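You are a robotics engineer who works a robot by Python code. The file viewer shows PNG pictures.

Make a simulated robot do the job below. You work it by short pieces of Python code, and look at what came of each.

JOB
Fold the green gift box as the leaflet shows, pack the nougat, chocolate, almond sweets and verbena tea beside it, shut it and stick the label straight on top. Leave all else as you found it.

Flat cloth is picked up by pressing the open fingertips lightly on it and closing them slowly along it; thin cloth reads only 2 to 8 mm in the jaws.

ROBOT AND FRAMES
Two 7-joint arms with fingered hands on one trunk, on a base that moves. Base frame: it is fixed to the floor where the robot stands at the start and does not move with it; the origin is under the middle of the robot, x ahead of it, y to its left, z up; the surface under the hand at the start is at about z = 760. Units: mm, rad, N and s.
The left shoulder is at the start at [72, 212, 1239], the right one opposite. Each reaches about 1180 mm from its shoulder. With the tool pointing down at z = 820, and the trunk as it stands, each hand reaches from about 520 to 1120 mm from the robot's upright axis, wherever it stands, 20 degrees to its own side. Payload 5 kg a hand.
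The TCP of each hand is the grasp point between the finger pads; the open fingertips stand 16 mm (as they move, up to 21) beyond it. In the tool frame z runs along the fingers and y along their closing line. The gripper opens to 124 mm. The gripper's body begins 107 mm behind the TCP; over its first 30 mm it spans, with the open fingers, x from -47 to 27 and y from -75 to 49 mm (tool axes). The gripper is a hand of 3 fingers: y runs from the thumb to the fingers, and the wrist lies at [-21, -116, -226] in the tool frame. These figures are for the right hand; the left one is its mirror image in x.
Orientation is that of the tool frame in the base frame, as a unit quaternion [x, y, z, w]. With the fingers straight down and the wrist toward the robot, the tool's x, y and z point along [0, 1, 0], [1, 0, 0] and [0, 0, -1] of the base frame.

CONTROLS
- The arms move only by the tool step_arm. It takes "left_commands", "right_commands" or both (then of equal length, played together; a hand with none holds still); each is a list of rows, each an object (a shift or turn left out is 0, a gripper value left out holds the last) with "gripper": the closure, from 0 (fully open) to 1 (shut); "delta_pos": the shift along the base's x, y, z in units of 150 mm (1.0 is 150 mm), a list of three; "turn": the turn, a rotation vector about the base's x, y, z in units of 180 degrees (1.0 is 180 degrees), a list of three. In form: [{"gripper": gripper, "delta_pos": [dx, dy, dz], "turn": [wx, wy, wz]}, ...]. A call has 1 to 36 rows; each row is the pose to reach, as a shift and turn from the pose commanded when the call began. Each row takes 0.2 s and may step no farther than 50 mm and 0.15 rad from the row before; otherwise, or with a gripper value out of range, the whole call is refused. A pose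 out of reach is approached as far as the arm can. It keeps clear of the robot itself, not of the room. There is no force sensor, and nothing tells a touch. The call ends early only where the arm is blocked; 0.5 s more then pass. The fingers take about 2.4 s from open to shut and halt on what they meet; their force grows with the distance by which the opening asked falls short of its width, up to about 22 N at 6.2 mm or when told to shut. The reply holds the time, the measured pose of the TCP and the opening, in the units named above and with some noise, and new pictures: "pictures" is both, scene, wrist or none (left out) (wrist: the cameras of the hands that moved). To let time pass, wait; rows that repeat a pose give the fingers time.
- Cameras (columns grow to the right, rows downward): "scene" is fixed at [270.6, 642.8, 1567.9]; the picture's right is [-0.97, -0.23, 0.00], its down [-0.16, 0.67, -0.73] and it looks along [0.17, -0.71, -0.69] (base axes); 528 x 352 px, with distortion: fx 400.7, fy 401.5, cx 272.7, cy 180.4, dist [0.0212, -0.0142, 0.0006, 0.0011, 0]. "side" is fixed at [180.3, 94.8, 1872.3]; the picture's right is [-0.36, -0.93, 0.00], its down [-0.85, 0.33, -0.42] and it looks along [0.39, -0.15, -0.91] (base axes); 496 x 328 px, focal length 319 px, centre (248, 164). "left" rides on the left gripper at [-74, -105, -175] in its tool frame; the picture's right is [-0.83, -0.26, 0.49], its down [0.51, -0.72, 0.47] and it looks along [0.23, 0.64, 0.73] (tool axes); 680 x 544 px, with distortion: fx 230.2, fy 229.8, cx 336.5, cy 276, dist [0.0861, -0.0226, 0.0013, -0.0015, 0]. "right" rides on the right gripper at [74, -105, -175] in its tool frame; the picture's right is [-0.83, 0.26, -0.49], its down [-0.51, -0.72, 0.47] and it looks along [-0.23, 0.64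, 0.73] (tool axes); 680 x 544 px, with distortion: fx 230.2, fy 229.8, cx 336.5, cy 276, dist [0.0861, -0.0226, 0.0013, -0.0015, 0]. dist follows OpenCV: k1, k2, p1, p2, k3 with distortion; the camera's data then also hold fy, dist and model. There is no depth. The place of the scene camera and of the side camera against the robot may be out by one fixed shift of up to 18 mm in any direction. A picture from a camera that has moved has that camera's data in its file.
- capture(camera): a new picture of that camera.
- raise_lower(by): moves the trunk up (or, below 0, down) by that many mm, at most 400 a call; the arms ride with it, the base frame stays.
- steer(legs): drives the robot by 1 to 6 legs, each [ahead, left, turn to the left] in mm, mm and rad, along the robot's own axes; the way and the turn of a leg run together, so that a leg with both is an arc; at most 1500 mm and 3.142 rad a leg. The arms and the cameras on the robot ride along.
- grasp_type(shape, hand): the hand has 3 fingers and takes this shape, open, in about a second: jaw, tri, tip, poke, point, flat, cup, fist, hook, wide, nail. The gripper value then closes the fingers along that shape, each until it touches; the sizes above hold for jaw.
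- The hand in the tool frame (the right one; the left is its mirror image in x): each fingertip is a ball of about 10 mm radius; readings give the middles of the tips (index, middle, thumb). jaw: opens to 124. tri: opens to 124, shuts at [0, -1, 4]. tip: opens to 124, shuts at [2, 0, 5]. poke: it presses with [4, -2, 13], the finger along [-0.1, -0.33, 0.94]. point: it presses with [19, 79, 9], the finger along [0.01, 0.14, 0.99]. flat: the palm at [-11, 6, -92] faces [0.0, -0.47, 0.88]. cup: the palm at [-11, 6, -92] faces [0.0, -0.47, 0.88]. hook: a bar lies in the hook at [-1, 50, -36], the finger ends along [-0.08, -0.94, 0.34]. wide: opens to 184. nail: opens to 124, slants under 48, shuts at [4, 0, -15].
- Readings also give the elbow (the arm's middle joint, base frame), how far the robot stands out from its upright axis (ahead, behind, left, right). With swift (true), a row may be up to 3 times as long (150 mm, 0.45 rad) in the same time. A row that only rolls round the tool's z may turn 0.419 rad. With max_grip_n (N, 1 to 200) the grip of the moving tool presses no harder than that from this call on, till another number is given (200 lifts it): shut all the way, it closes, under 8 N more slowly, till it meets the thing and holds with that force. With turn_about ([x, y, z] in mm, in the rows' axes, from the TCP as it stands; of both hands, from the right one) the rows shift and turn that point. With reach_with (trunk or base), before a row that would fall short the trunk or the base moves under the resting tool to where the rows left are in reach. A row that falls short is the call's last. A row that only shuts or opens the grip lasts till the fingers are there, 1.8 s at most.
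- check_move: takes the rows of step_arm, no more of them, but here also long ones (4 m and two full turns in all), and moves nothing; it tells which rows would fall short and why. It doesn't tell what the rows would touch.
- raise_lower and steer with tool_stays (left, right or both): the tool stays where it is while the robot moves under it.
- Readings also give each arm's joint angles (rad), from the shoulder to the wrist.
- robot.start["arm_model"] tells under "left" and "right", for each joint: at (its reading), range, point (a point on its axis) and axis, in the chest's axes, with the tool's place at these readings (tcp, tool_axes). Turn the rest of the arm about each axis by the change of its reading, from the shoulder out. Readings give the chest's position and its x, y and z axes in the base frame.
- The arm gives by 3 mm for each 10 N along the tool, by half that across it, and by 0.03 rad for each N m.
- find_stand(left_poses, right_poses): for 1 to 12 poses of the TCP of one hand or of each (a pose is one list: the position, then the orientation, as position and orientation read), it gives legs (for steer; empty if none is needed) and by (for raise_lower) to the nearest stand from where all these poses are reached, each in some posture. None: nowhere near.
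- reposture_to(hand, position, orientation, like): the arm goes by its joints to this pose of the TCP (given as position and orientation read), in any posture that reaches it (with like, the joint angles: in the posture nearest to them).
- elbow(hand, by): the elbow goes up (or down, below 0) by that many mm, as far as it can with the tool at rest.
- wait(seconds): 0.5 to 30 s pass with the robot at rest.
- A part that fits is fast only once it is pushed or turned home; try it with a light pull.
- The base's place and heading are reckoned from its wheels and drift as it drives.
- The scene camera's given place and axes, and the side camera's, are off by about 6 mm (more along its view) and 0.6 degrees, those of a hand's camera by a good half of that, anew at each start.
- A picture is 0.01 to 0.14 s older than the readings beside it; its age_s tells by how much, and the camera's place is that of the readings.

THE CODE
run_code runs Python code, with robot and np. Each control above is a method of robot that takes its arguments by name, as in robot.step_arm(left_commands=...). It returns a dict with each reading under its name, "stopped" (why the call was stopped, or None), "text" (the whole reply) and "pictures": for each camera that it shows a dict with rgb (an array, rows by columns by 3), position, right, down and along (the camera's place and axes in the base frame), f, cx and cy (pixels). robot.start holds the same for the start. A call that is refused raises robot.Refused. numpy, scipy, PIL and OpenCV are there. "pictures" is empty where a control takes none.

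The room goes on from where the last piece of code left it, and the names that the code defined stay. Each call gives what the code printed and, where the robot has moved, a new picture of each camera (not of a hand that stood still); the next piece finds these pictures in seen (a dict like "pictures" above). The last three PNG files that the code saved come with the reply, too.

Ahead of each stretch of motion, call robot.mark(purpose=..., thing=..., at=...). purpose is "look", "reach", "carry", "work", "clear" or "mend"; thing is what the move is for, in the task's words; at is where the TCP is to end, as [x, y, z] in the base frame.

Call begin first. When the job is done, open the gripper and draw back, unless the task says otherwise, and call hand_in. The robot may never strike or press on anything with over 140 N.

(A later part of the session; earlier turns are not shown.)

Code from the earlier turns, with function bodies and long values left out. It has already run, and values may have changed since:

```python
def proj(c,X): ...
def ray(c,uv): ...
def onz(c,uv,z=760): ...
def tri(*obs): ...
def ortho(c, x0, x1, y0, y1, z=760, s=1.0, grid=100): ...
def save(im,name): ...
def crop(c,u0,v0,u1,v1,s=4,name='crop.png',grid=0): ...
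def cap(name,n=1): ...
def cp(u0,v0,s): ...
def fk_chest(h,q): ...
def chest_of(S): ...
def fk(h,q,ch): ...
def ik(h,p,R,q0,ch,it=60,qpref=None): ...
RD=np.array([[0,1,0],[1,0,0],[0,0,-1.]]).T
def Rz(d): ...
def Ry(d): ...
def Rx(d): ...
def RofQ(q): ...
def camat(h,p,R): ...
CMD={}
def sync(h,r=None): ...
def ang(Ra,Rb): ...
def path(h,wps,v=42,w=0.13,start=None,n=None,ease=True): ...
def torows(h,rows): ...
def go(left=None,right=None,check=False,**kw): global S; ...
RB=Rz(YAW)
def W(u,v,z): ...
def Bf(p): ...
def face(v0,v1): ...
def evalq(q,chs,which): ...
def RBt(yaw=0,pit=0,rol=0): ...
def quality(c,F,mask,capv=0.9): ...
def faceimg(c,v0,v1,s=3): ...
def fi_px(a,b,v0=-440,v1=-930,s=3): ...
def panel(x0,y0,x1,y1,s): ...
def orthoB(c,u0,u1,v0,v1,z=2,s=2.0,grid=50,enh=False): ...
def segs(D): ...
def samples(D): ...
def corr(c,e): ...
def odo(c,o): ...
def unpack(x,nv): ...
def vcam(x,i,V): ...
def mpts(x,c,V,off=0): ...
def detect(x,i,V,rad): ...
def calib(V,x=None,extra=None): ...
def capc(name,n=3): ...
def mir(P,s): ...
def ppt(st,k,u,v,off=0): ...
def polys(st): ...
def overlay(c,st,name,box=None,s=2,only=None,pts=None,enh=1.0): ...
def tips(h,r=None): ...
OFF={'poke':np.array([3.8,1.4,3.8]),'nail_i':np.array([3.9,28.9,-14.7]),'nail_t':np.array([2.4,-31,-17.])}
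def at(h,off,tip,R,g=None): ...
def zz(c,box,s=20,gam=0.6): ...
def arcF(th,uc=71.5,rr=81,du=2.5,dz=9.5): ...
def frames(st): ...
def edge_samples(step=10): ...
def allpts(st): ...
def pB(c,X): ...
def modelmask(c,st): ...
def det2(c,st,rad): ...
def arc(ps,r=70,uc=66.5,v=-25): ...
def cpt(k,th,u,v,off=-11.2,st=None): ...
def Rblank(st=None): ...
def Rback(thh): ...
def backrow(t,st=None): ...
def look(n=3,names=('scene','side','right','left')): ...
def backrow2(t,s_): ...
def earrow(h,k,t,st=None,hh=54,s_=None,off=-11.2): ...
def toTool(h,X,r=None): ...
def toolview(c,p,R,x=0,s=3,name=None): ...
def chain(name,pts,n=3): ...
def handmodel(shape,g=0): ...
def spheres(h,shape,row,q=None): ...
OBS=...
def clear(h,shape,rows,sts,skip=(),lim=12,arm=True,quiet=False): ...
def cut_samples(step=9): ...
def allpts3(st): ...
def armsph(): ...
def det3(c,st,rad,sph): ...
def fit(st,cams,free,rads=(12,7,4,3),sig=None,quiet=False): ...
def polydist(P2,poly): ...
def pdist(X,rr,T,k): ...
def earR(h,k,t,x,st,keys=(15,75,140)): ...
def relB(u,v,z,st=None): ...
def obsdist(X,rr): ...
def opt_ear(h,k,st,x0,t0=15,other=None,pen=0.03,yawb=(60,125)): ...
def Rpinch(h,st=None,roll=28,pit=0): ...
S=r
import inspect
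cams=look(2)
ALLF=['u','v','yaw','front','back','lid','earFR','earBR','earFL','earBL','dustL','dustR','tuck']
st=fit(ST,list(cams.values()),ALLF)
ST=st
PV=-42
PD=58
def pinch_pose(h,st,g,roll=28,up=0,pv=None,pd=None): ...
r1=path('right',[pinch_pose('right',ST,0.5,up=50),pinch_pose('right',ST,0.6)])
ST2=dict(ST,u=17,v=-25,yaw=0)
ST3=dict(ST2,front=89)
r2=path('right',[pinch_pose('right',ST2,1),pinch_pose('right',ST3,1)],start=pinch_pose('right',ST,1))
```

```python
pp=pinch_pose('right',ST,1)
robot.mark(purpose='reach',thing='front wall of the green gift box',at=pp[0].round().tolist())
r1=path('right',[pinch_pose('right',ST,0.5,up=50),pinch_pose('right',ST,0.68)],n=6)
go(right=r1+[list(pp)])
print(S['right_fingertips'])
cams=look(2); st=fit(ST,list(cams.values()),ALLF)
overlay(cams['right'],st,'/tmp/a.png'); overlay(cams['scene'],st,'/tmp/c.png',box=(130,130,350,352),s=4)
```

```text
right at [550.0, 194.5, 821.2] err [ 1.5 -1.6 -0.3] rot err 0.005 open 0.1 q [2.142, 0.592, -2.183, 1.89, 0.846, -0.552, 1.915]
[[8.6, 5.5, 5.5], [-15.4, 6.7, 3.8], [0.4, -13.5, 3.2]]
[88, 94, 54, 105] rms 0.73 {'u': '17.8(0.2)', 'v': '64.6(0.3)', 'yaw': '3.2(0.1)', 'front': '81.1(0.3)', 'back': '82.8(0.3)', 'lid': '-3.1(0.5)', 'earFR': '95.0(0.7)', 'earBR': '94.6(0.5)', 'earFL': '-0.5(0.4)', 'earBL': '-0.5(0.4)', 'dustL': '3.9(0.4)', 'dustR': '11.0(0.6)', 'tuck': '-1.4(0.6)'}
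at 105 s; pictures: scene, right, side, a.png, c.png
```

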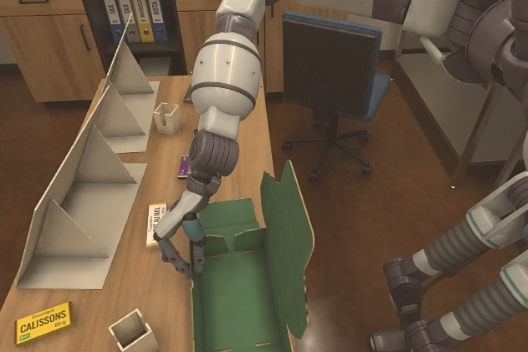

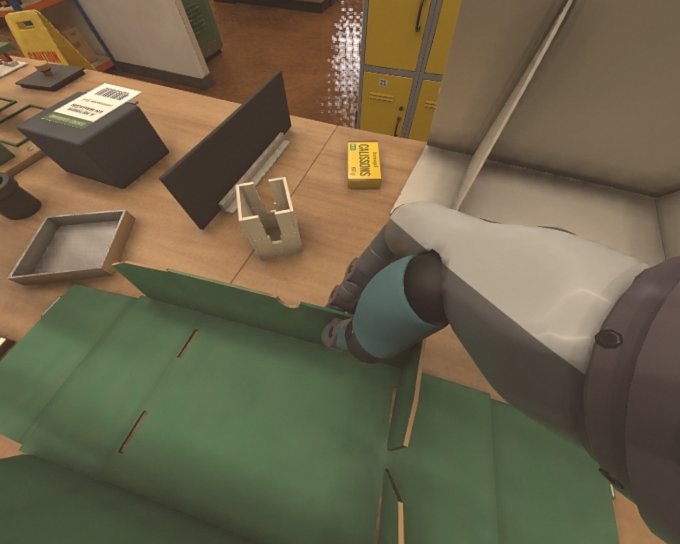

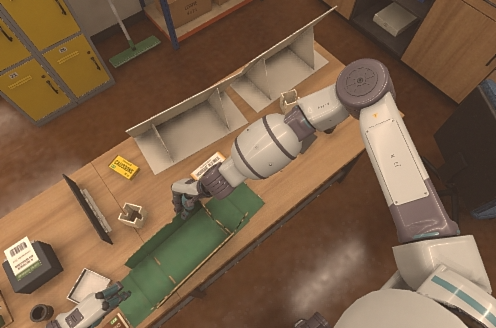

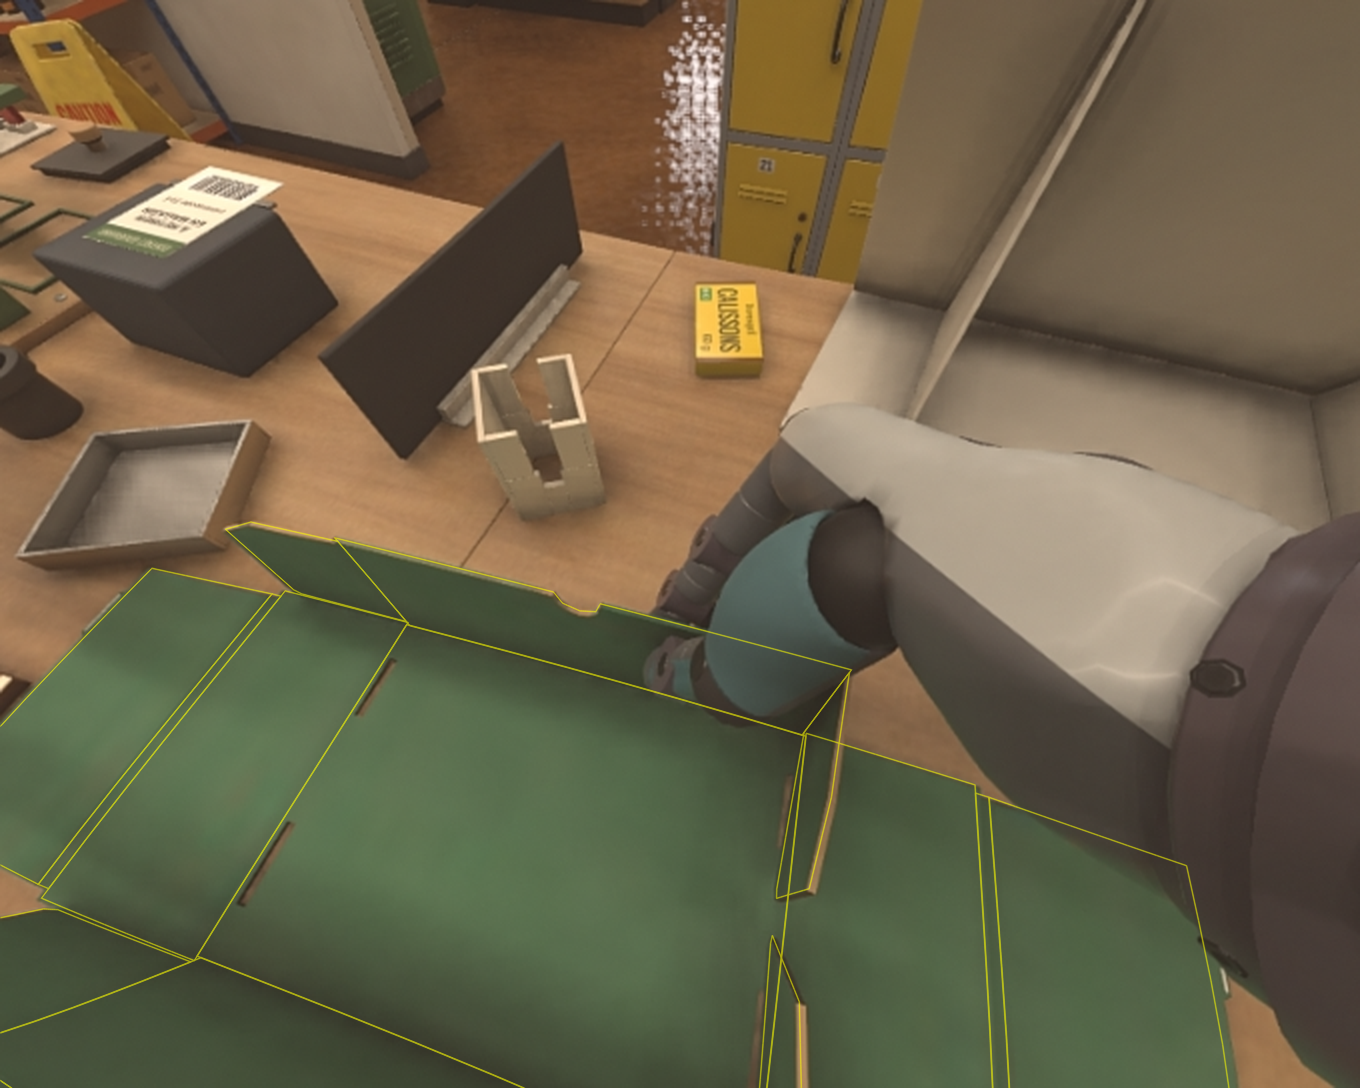

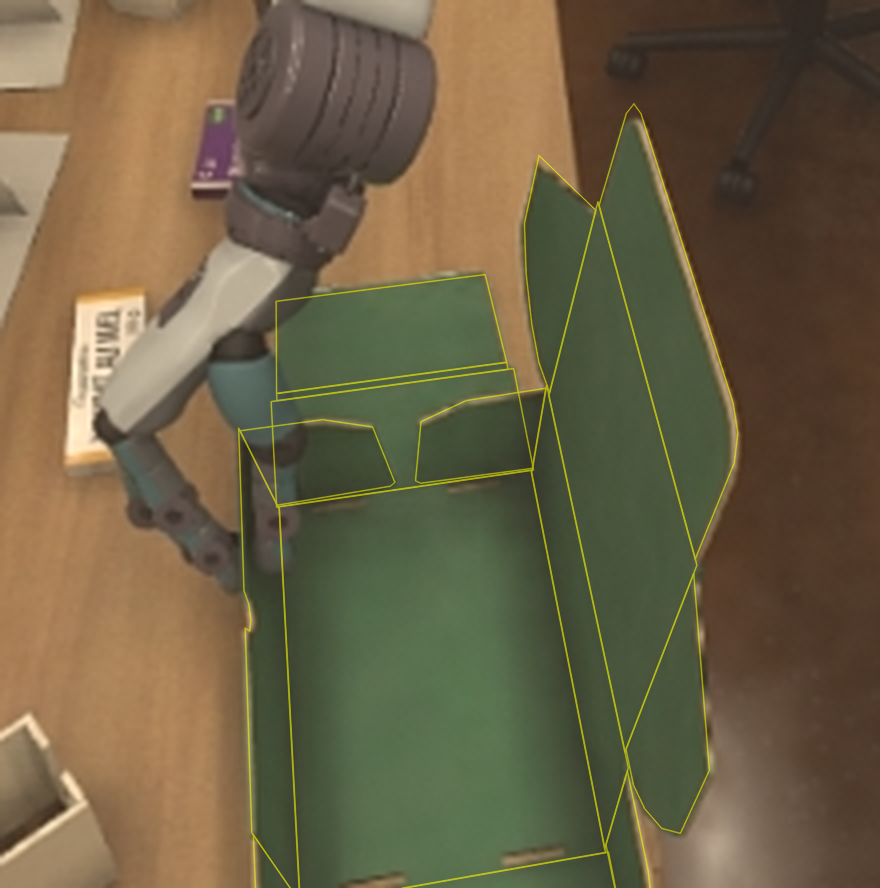

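```python
ST=st
def held(h,st0,st1,row=None,dz=0):
    p,R,g=row or CMD[h]; R0,t0=frames(st0)['front']; R1,t1=frames(st1)['front']
    D=R1@R0.T; return (W(*(D@(Bf(p)-t0)+t1+[0,0,dz])),RB@D@RB.T@R,g)
ST2=dict(ST,u=17,v=-25,yaw=0); ST3=dict(ST2,front=88)
a=held('right',ST,ST2,dz=1); b=held('right',ST,ST2,dz=-2); c=held('right',ST,ST3,dz=-2.5)
r2=path('right',[a])+path('right',[b,c],start=a,n=3)
clear('right','jaw',r2[-1:],ST3,lim=40)
nm,X,rr,q=spheres('right','jaw',c,np.array(S['right_joint angles']))
OBS['tray']
xe=np.array([95,56.5,0,113,56,0,113,56,0,50.7])
xL=opt_ear('left','earBL',ST3,xe,t0=-2,other=(X,rr))
print(xL.round(1))
```

```text
right [(-3.4, 0, 'ttip', 'front'), (0.7, 0, 'mtip', 'front'), (1.3, 0, 'itip', 'front'), (2.0, 0, 'thumb', 'front'), (3.0, 0, 'middle', 'front'), (8.1, 0, 'index', 'front'), (33.1, 0, 'thumb', 'earFR'), (35.7, 0, 'wrist', 'dustR'), (36.9, 0, 'mtip', 'base'), (37.3, 0, 'mtip', 'table')]
[(12.9, 34, 'dustL', 'index', 1), (15.3, 52, 'dustL', 'index', 1), (15.5, -2, 'earBL', 'index', 0), (16.1, 142, 'earBL', 'index', 0), (17.5, 16, 'earBL', 'index', 0), (17.8, 124, 'earBL', 'index', 0), (18.4, 16, 'dustL', 'middle', 1), (19.0, 34, 'earBL', 'index', 0)]
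[94.5 52.6 -1.5 94.4 52.3 -0.1 98.5 52.4  0.1 51.2]
at 105 s; pictures: none, as the robot has not moved
```

```python
def lerpst(a,b,f): return {k:a[k]+(b.get(k,a[k])-a[k])*f for k in a}
xL=np.array([95,52.5,0,95,52.5,0,98,52.5,0,51])
e0=earR('left','earBL',-8,xL,ST3); tip0=Bf(e0[0]+e0[1]@(np.array(OFF['poke'])*[-1,1,1])); print(tip0)
pre=at('left','poke',tip0+[-2,42,0],e0[1],0)
rR=path('right',[a],n=5)+path('right',[b,c],start=a,n=3)
rL=path('left',[at('left','poke',(-25,275,75),RBt(-90,-45),0),pre],n=8)
sts=[lerpst(ST,ST2,f) for f in (0.1,0.3,0.6,0.85,1)]+[ST2,ST3,ST3]
clear('left','poke',rL,sts,lim=25)
go(left=rL,right=rR,check=True)
```

```text
[-85.6 153.8  49.3]
left []
every row is in reach
left fingertips at the last pose, as now bent (base frame): [[306.0, 293.0, 809.0], [309.0, 347.0, 842.0], [290.0, 336.0, 838.0]]
right fingertips at the last pose, as now bent (base frame): [[572.0, 114.0, 819.0], [581.0, 94.0, 808.0], [558.0, 100.0, 818.0]]
at 105 s; pictures: scene, side
```

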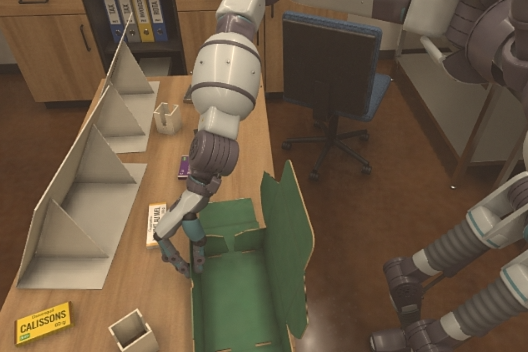

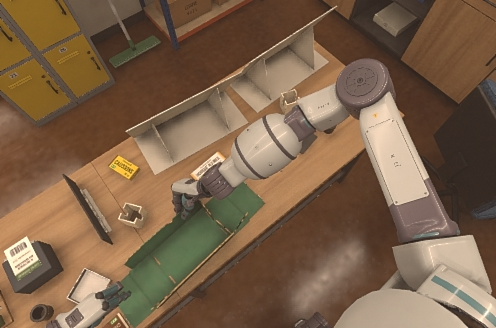

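```python
robot.mark(purpose='carry',thing='green gift box, back to the free middle of the table',at=c[0].round().tolist())
go(left=rL,right=rR)
cams=look(2); st=fit(ST3,list(cams.values()),ALLF)
overlay(cams['right'],st,'/tmp/a.png'); overlay(cams['left'],st,'/tmp/b.png'); overlay(cams['scene'],st,'/tmp/c.png',box=(130,130,350,352),s=4)
```

```text
left at [308.3, 297.2, 810.7] err [ 0.3 -0.2  0.2] rot err 0.006 open 0.0 q [0.447, 0.522, 0.042, 1.735, 2.093, -1.611, -1.433]
right at [572.9, 102.6, 823.5] err [ 2.3 -0.9  3.5] rot err 0.002 open 0.1 q [2.063, 0.843, -2.11, 2.012, 0.597, -0.604, 1.925]
[95, 65, 43, 63] rms 0.59 {'u': '16.0(0.2)', 'v': '-29.5(0.3)', 'yaw': '2.0(0.1)', 'front': '86.8(0.3)', 'back': '85.5(0.5)', 'lid': '-4.9(0.8)', 'earFR': '94.3(0.6)', 'earBR': '95.3(1.0)', 'earFL': '-0.7(0.3)', 'earBL': '-1.5(0.8)', 'dustL': '1.7(0.8)', 'dustR': '9.4(0.8)', 'tuck': '1.9(0.9)'}
at 107 s; pictures: scene, right, left, side, a.png, b.png, c.png
```

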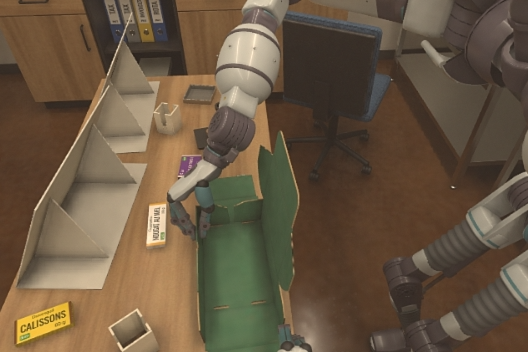

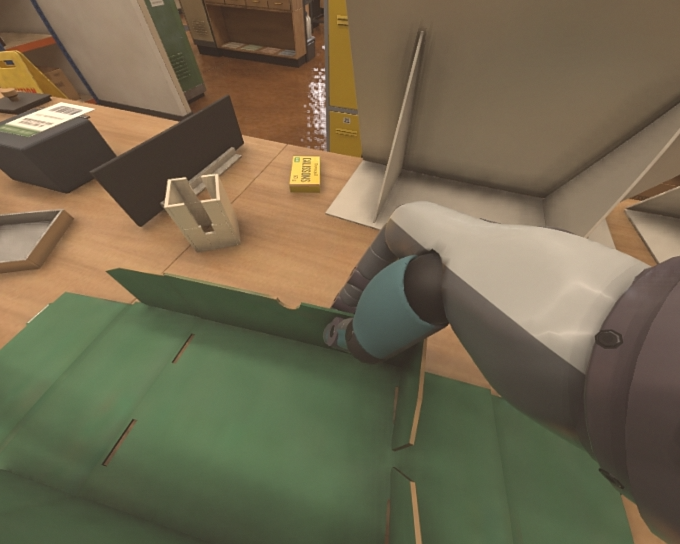

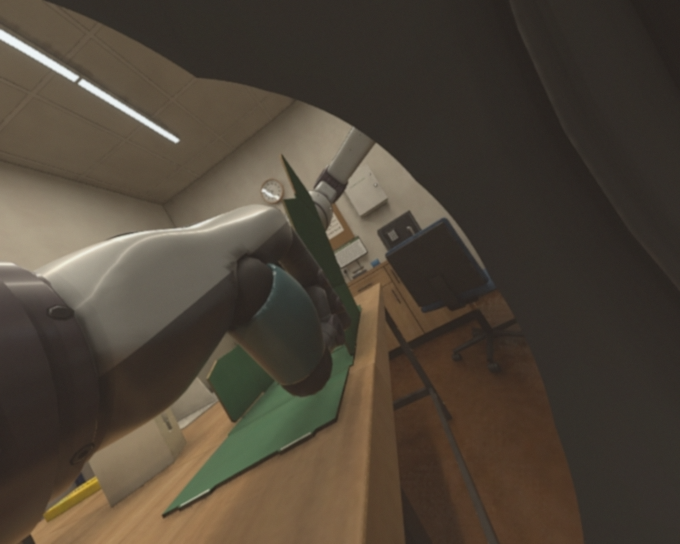

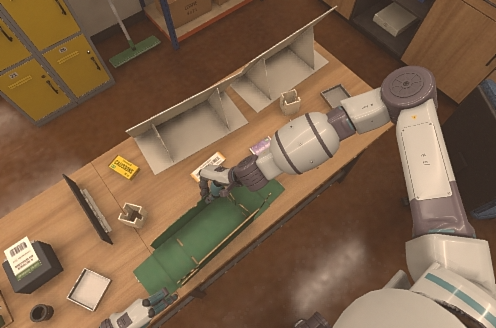

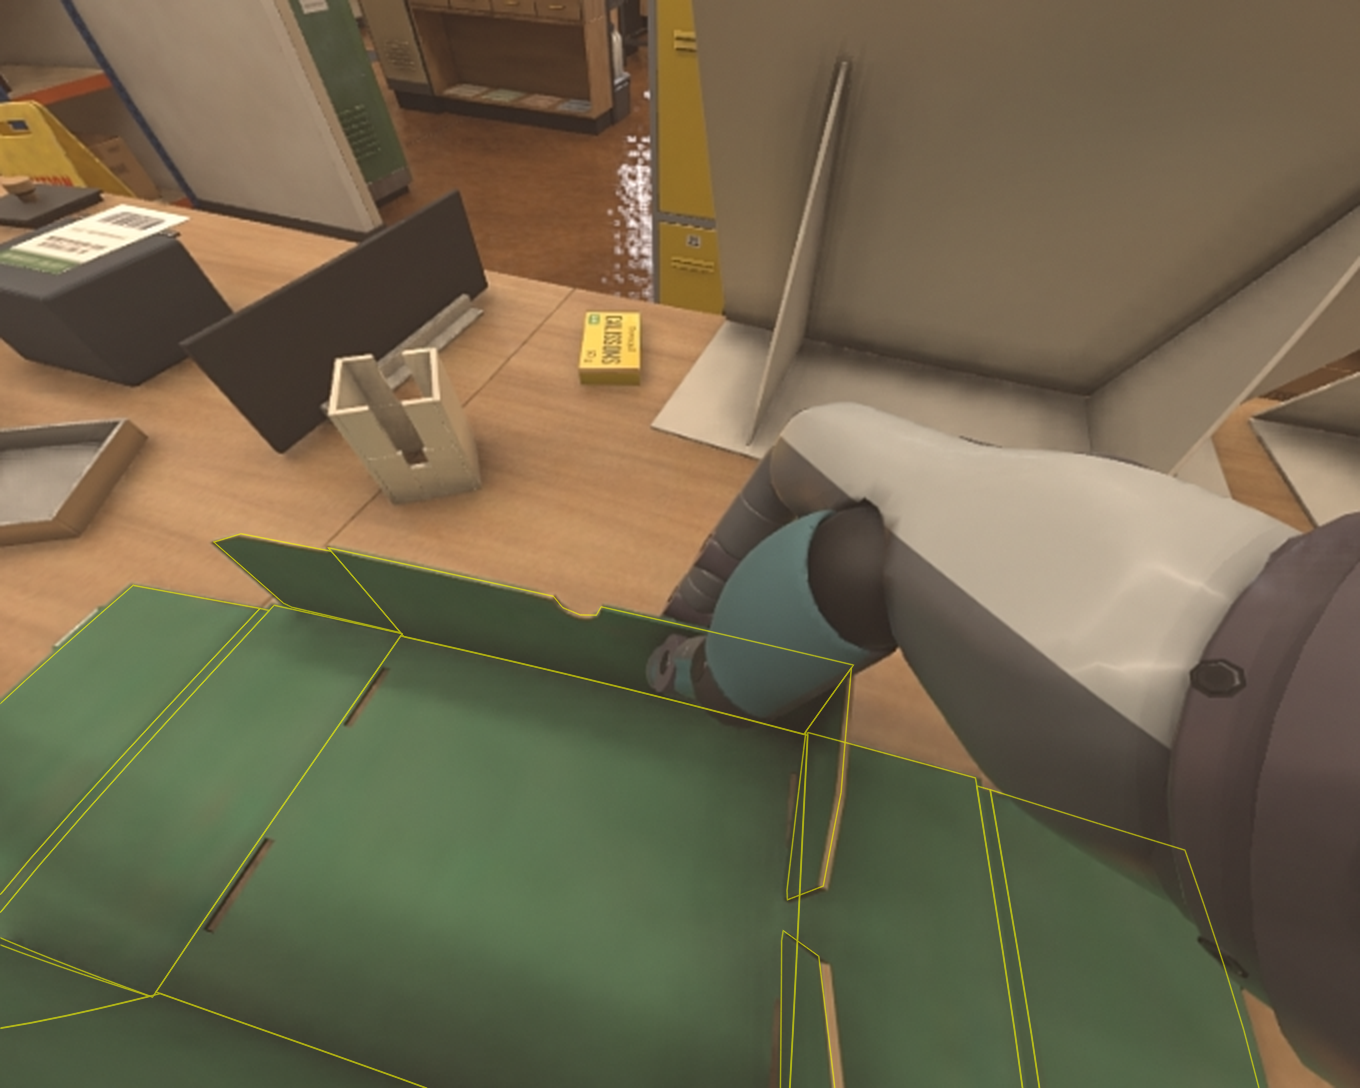

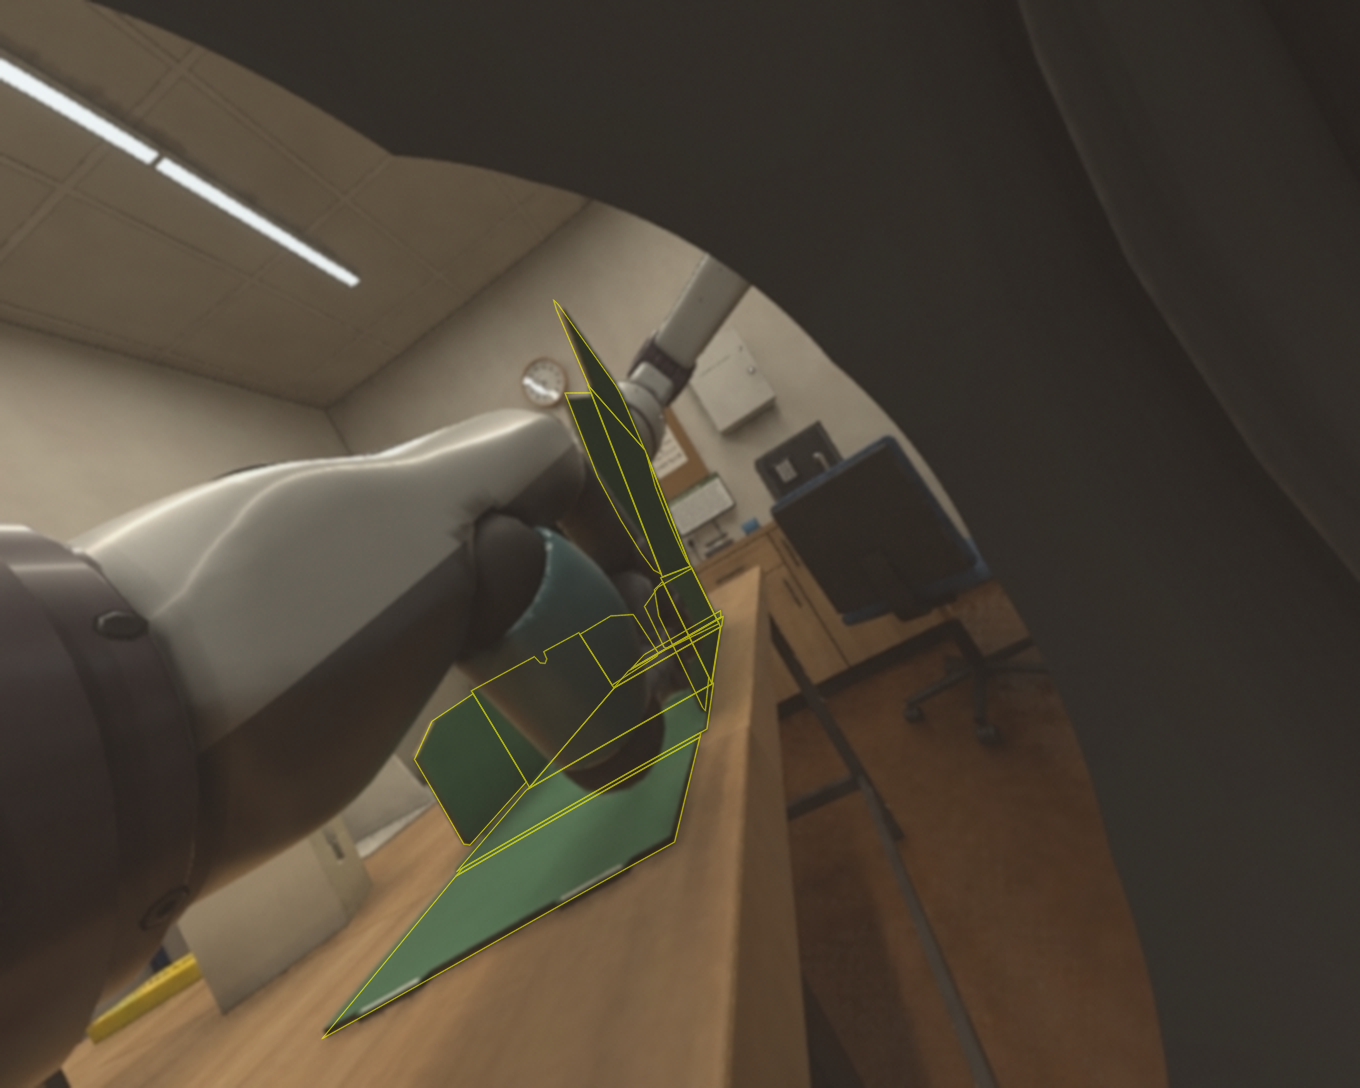

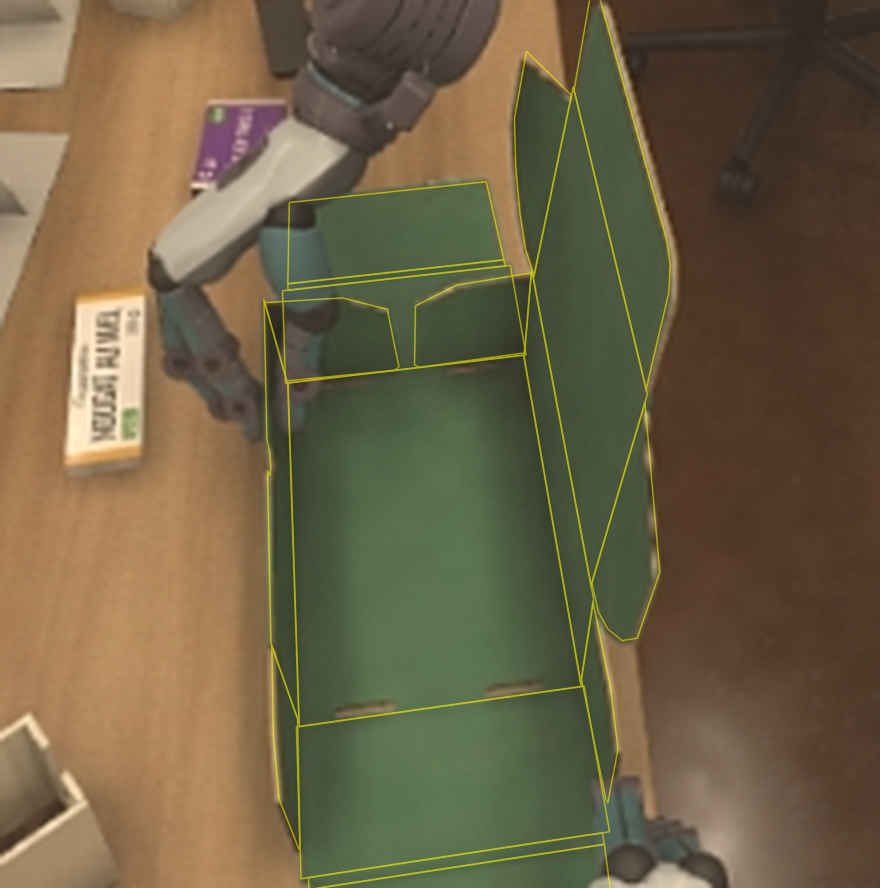

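```python
ST=st
ts=[-9,5,20,35,50,65,80,95,110,122,133]
wp=[earR('left','earBL',t,xL,ST) for t in ts]
tip0=Bf(wp[0][0]+wp[0][1]@(np.array(OFF['poke'])*[-1,1,1])); print(tip0, tips('left'))
pre=at('left','poke',tip0+[-3,22,0],wp[0][1],0)
r0=path('left',[pre,wp[0]],v=25)
clear('left','poke',r0,ST,lim=20)
r1=path('left',wp[1:],v=16,start=wp[0])
sts=[dict(ST,earBL=max(-1.5,t)) for t in ts]
clear('left','poke',wp,sts,lim=20)
go(left=r0+r1,check=True); print(len(r0),len(r1))
```

```text
[-91.4 145.4  50.4] [[-87.4 196.1  48.8]
 [-66.5 245.4  82.5]
 [-87.5 241.7  78.4]]
left [(7.2, 2, 'middle', 'earBL'), (8.2, 2, 'itip', 'earBL'), (8.8, 2, 'index', 'earBL'), (16.7, 2, 'thumb', 'earBL'), (18.6, 2, 'middle', 'dustL')]
left [(0.0, 1, 'itip', 'earBL'), (2.5, 1, 'index', 'earBL'), (7.2, 0, 'middle', 'earBL'), (11.9, 9, 'forearm', 'choc'), (13.3, 1, 'thumb', 'earBL'), (18.6, 0, 'middle', 'dustL')]
every row is in reach
left fingertips at the last pose, as now bent (base frame): [[414.0, 187.0, 816.0], [418.0, 241.0, 849.0], [399.0, 230.0, 845.0]]
3 10
at 107 s; pictures: scene, side
```

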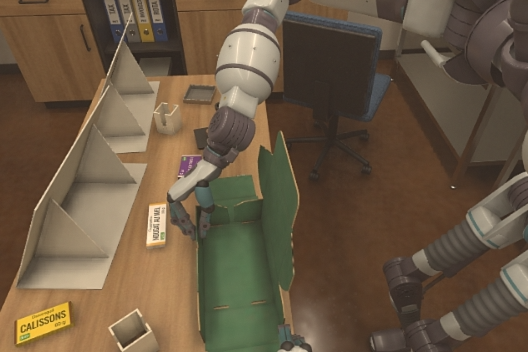

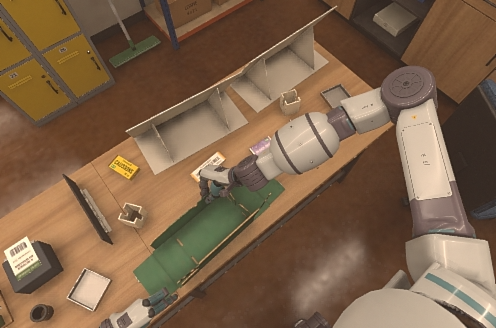

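```python
print(Bf(S['left_elbow']))
xL=np.array([95,52.5,0,95,46,0,98,43,0,51])
wp=[earR('left','earBL',t,xL,ST) for t in ts]
clear('left','poke',wp,sts,lim=35)
sts2=[dict(s,back=s['back']+14*np.cos(np.radians(s['earBL']))) for s in sts]
_=clear('left','poke',wp,sts2,lim=25,skip=[('*','earBL')])
```

```text
[-479.6  452.    65.9]
left [(0.0, 1, 'itip', 'earBL'), (2.5, 1, 'index', 'earBL'), (7.2, 0, 'middle', 'earBL'), (13.0, 10, 'thumb', 'earBL'), (18.6, 0, 'middle', 'dustL'), (20.4, 2, 'index', 'dustL'), (26.4, 10, 'thumb', 'back'), (27.8, 1, 'ttip', 'earBL'), (29.1, 0, 'wrist', 'choc'), (29.5, 1, 'thumb', 'inL'), (29.9, 0, 'thumb', 'table'), (30.3, 10, 'thumb', 'lid'), (31.3, 10, 'thumb', 'dustL'), (31.8, 0, 'mtip', 'earBL'), (34.2, 10, 'index', 'back'), (34.2, 10, 'index', 'lid'), (34.7, 10, 'ttip', 'dustL'), (34.9, 10, 'itip', 'back')]
left [(11.4, 3, 'index', 'dustL'), (18.0, 2, 'middle', 'dustL')]
at 107 s; pictures: none, as the robot has not moved
```

```python
r1=path('left',wp[1:],v=16,start=wp[0])
robot.mark(purpose='work',thing='back-left ear of the gift box',at=wp[-1][0].round().tolist())
go(left=r0+r1)
cams=look(2); st=fit(dict(ST,earBL=128,back=78),list(cams.values()),ALLF)
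overlay(cams['left'],st,'/tmp/b.png'); overlay(cams['scene'],st,'/tmp/c.png',box=(130,130,350,352),s=4)
```

```text
left at [417.4, 190.9, 819.0] err [ 1.1 -0.4  1.6] rot err 0.004 open 0.0 q [0.656, 0.426, -0.202, 1.77, 1.824, -1.452, -1.264]
[69, 62, 30, 40] rms 0.63 {'u': '9.4(0.3)', 'v': '-33.7(0.4)', 'yaw': '6.1(0.1)', 'front': '83.2(0.3)', 'back': '89.7(0.4)', 'lid': '-16.0(0.6)', 'earFR': '94.5(0.7)', 'earBR': '94.6(0.8)', 'earFL': '-0.8(0.4)', 'earBL': '121.1(3.7)', 'dustL': '-1.2(1.3)', 'dustR': '1.8(1.1)', 'tuck': '1.9(10.0)'}
at 110 s; pictures: scene, left, side, b.png, c.png
```

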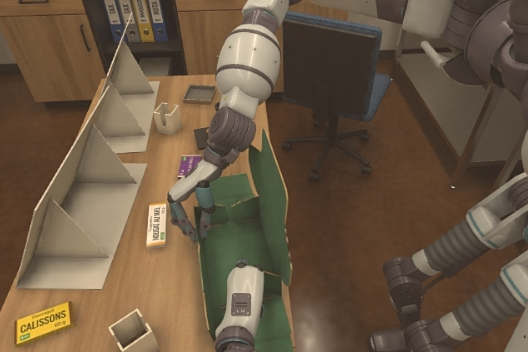

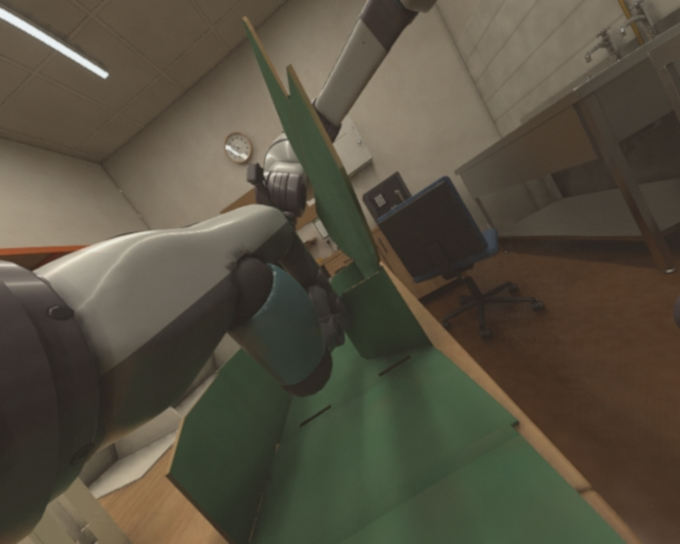

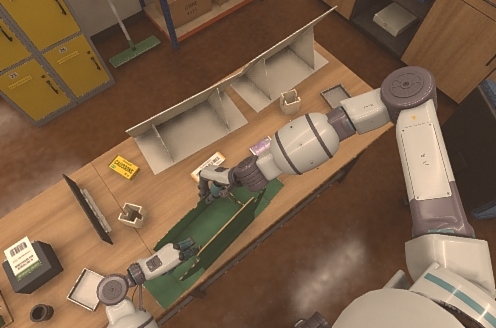

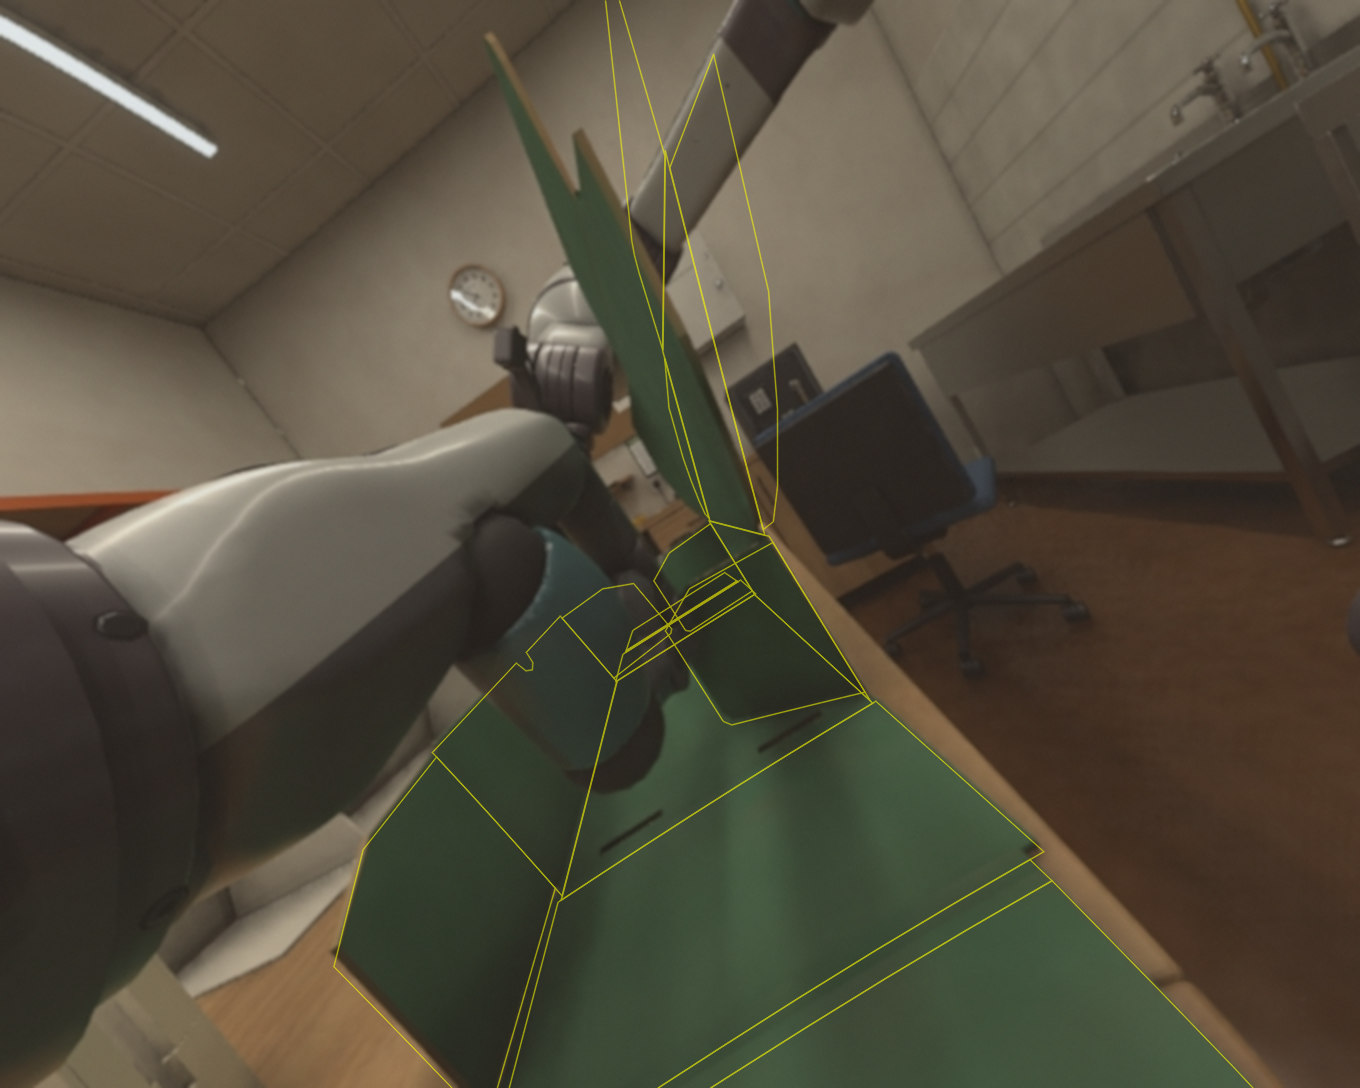

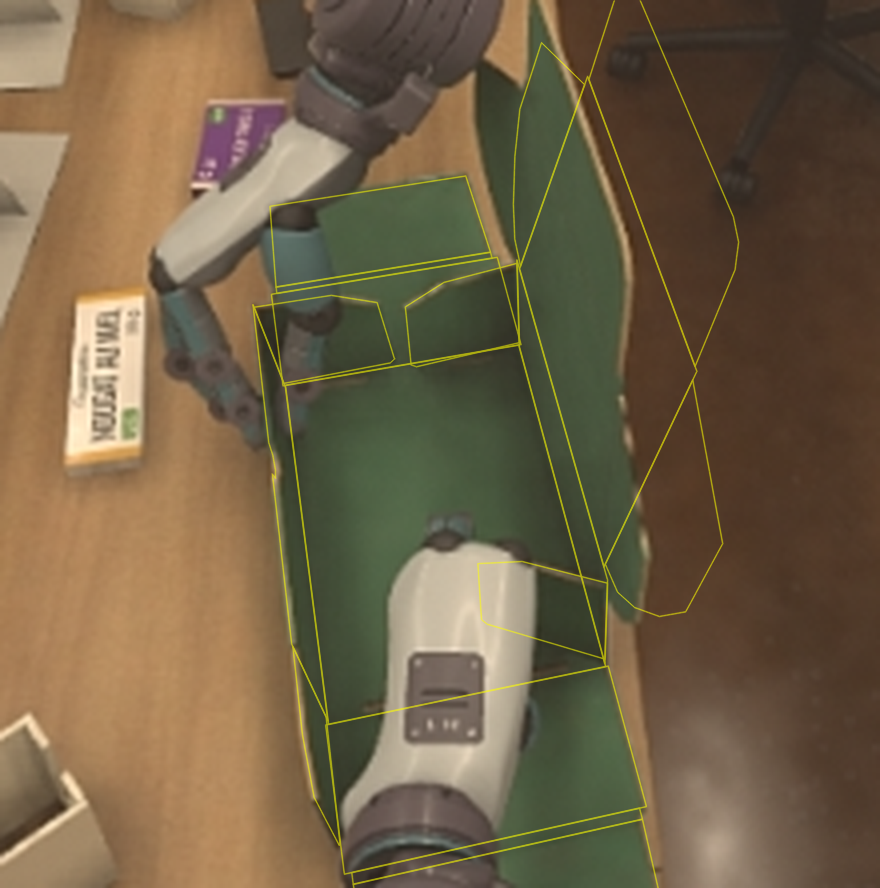

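```python
st=fit(dict(st,lid=0,back=90,dustL=2,dustR=9,tuck=0),list(cams.values()),ALLF)
overlay(cams['left'],st,'/tmp/b.png'); overlay(cams['right'],st,'/tmp/a.png')
T=frames(st); print((tips('left')-T['earBL'][1])@T['earBL'][0])
print(S['right_position'],CMD['right'][0],S['right_fingertips'])
print((tips('right')-T['front'][1])@T['front'][0])
```

```text
[90, 65, 29, 92] rms 0.63 {'u': '9.5(0.2)', 'v': '-34.5(0.3)', 'yaw': '6.0(0.1)', 'front': '82.9(0.3)', 'back': '89.6(0.3)', 'lid': '-2.4(0.5)', 'earFR': '95.2(0.7)', 'earBR': '95.3(0.8)', 'earFL': '0.7(0.4)', 'earBL': '118.9(3.6)', 'dustL': '5.0(0.5)', 'dustR': '11.0(0.6)', 'tuck': '0.3(0.6)'}
[[-131.5  178.    -8.8]
 [-172.6  180.6  -56.8]
 [-167.8  162.3  -46.1]]
[570.9, 103.2, 821.7] [570.6 103.5 820. ] [[11.3, 3.1, 4.1], [-15.4, 7.2, 5.2], [-0.2, -12.3, 3.2]]
[[139.5 -35.6  -4.4]
 [125.9 -58.8  -6.7]
 [134.1 -44.4  11.8]]
at 110 s; pictures: b.png, a.png
```

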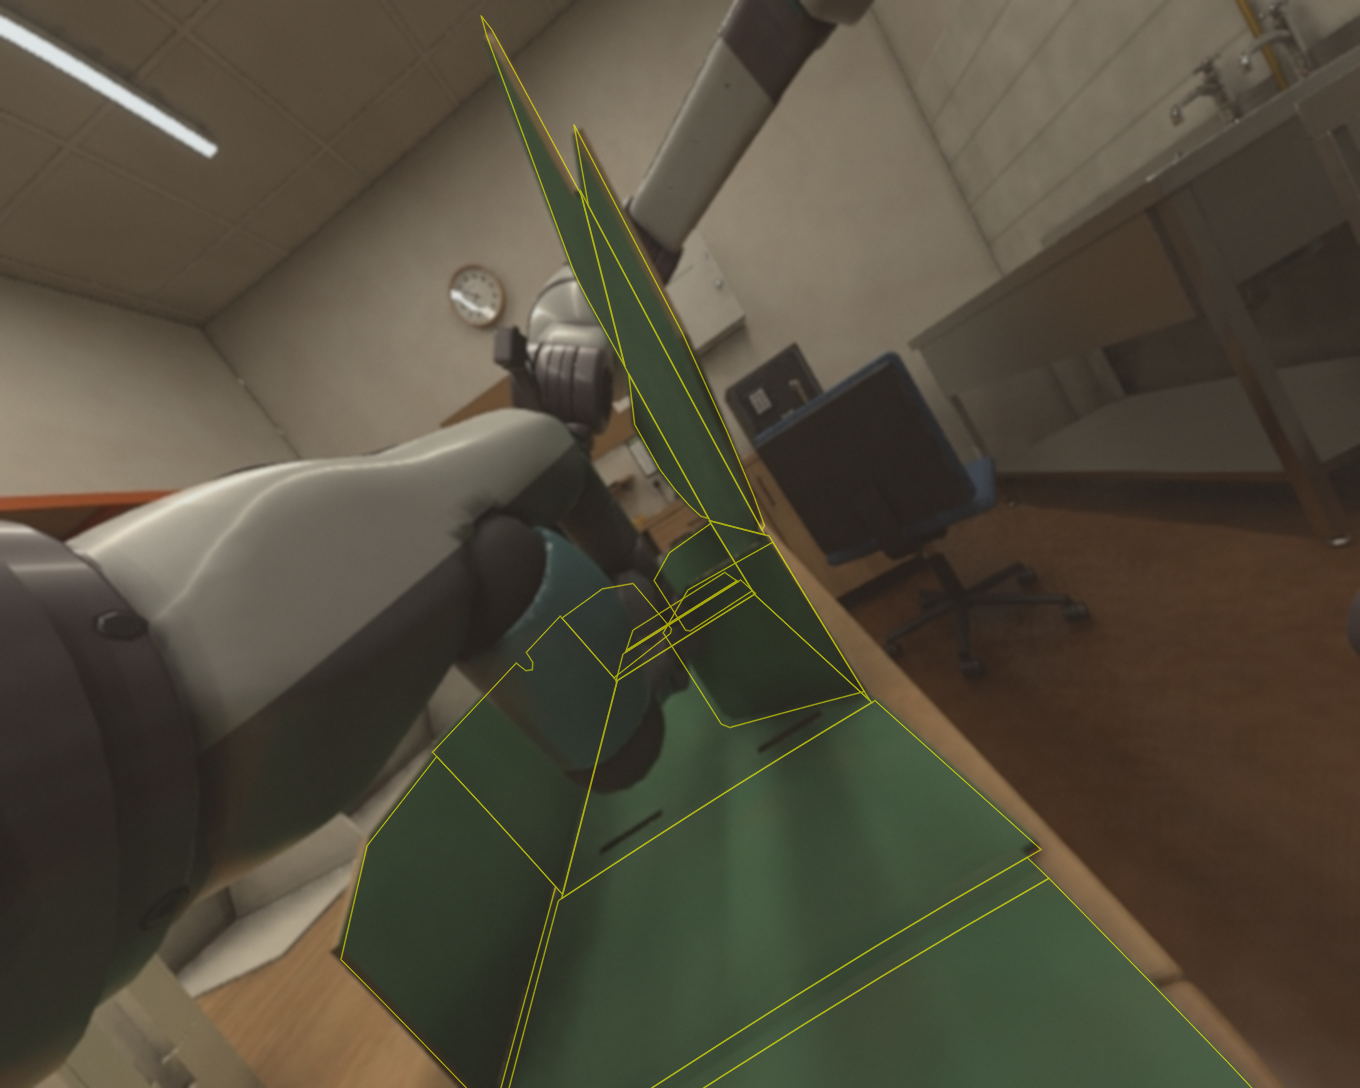

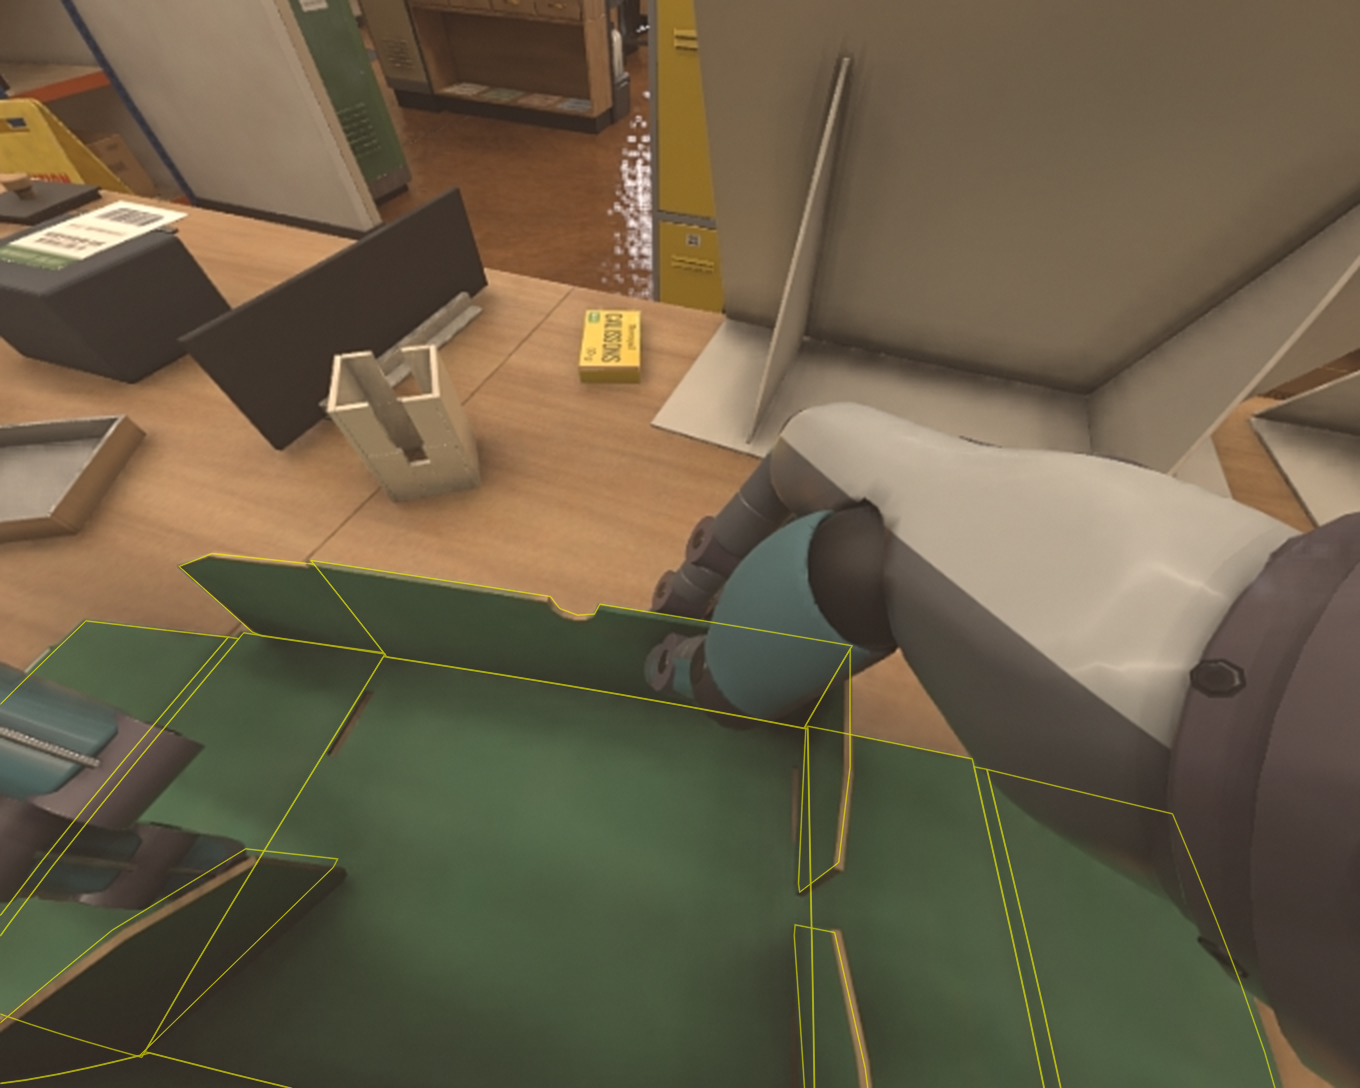

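```python
ST=dict(st,earBL=121)
tipn=cpt('earBL',137,-131,118+56)
w=at('left','poke',tipn,CMD['left'][1],0); print(tipn,tips('left')[0])
robot.mark(purpose='work',thing='back-left ear of the gift box',at=w[0].round().tolist())
clear('left','poke',[w],dict(ST,earBL=135),lim=20)
go(left=path('left',[w],n=2))
cams=look(2); st=fit(dict(ST,earBL=131),list(cams.values()),ALLF)
overlay(cams['right'],st,'/tmp/a.png',box=(0,250,460,544))
T=frames(st); print((tips('left')-T['earBL'][1])@T['earBL'][0])
```

```text
[-29.8  46.5  56. ] [-20.7  59.5  56.6]
left [(-1.9, 0, 'itip', 'earBL'), (1.4, 0, 'index', 'earBL'), (11.2, 0, 'thumb', 'earBL')]
left at [414.4, 176.0, 819.4] err [ 1.4 -0.2  1.6] rot err 0.004 open 0.0 q [0.644, 0.417, -0.213, 1.796, 1.808, -1.435, -1.251]
[95, 66, 36, 85] rms 0.61 {'u': '6.8(0.2)', 'v': '-36.7(0.4)', 'yaw': '7.8(0.1)', 'front': '81.9(0.3)', 'back': '88.6(0.3)', 'lid': '-3.3(0.5)', 'earFR': '94.4(0.6)', 'earBR': '94.5(0.7)', 'earFL': '-0.9(0.4)', 'earBL': '129.9(8.7)', 'dustL': '5.3(0.5)', 'dustR': '11.0(0.6)', 'tuck': '0.6(0.6)'}
[[-133.   180.9   -9.1]
 [-171.6  174.7  -59.4]
 [-167.2  158.3  -45.8]]
at 112 s; pictures: scene, left, side, a.png
```

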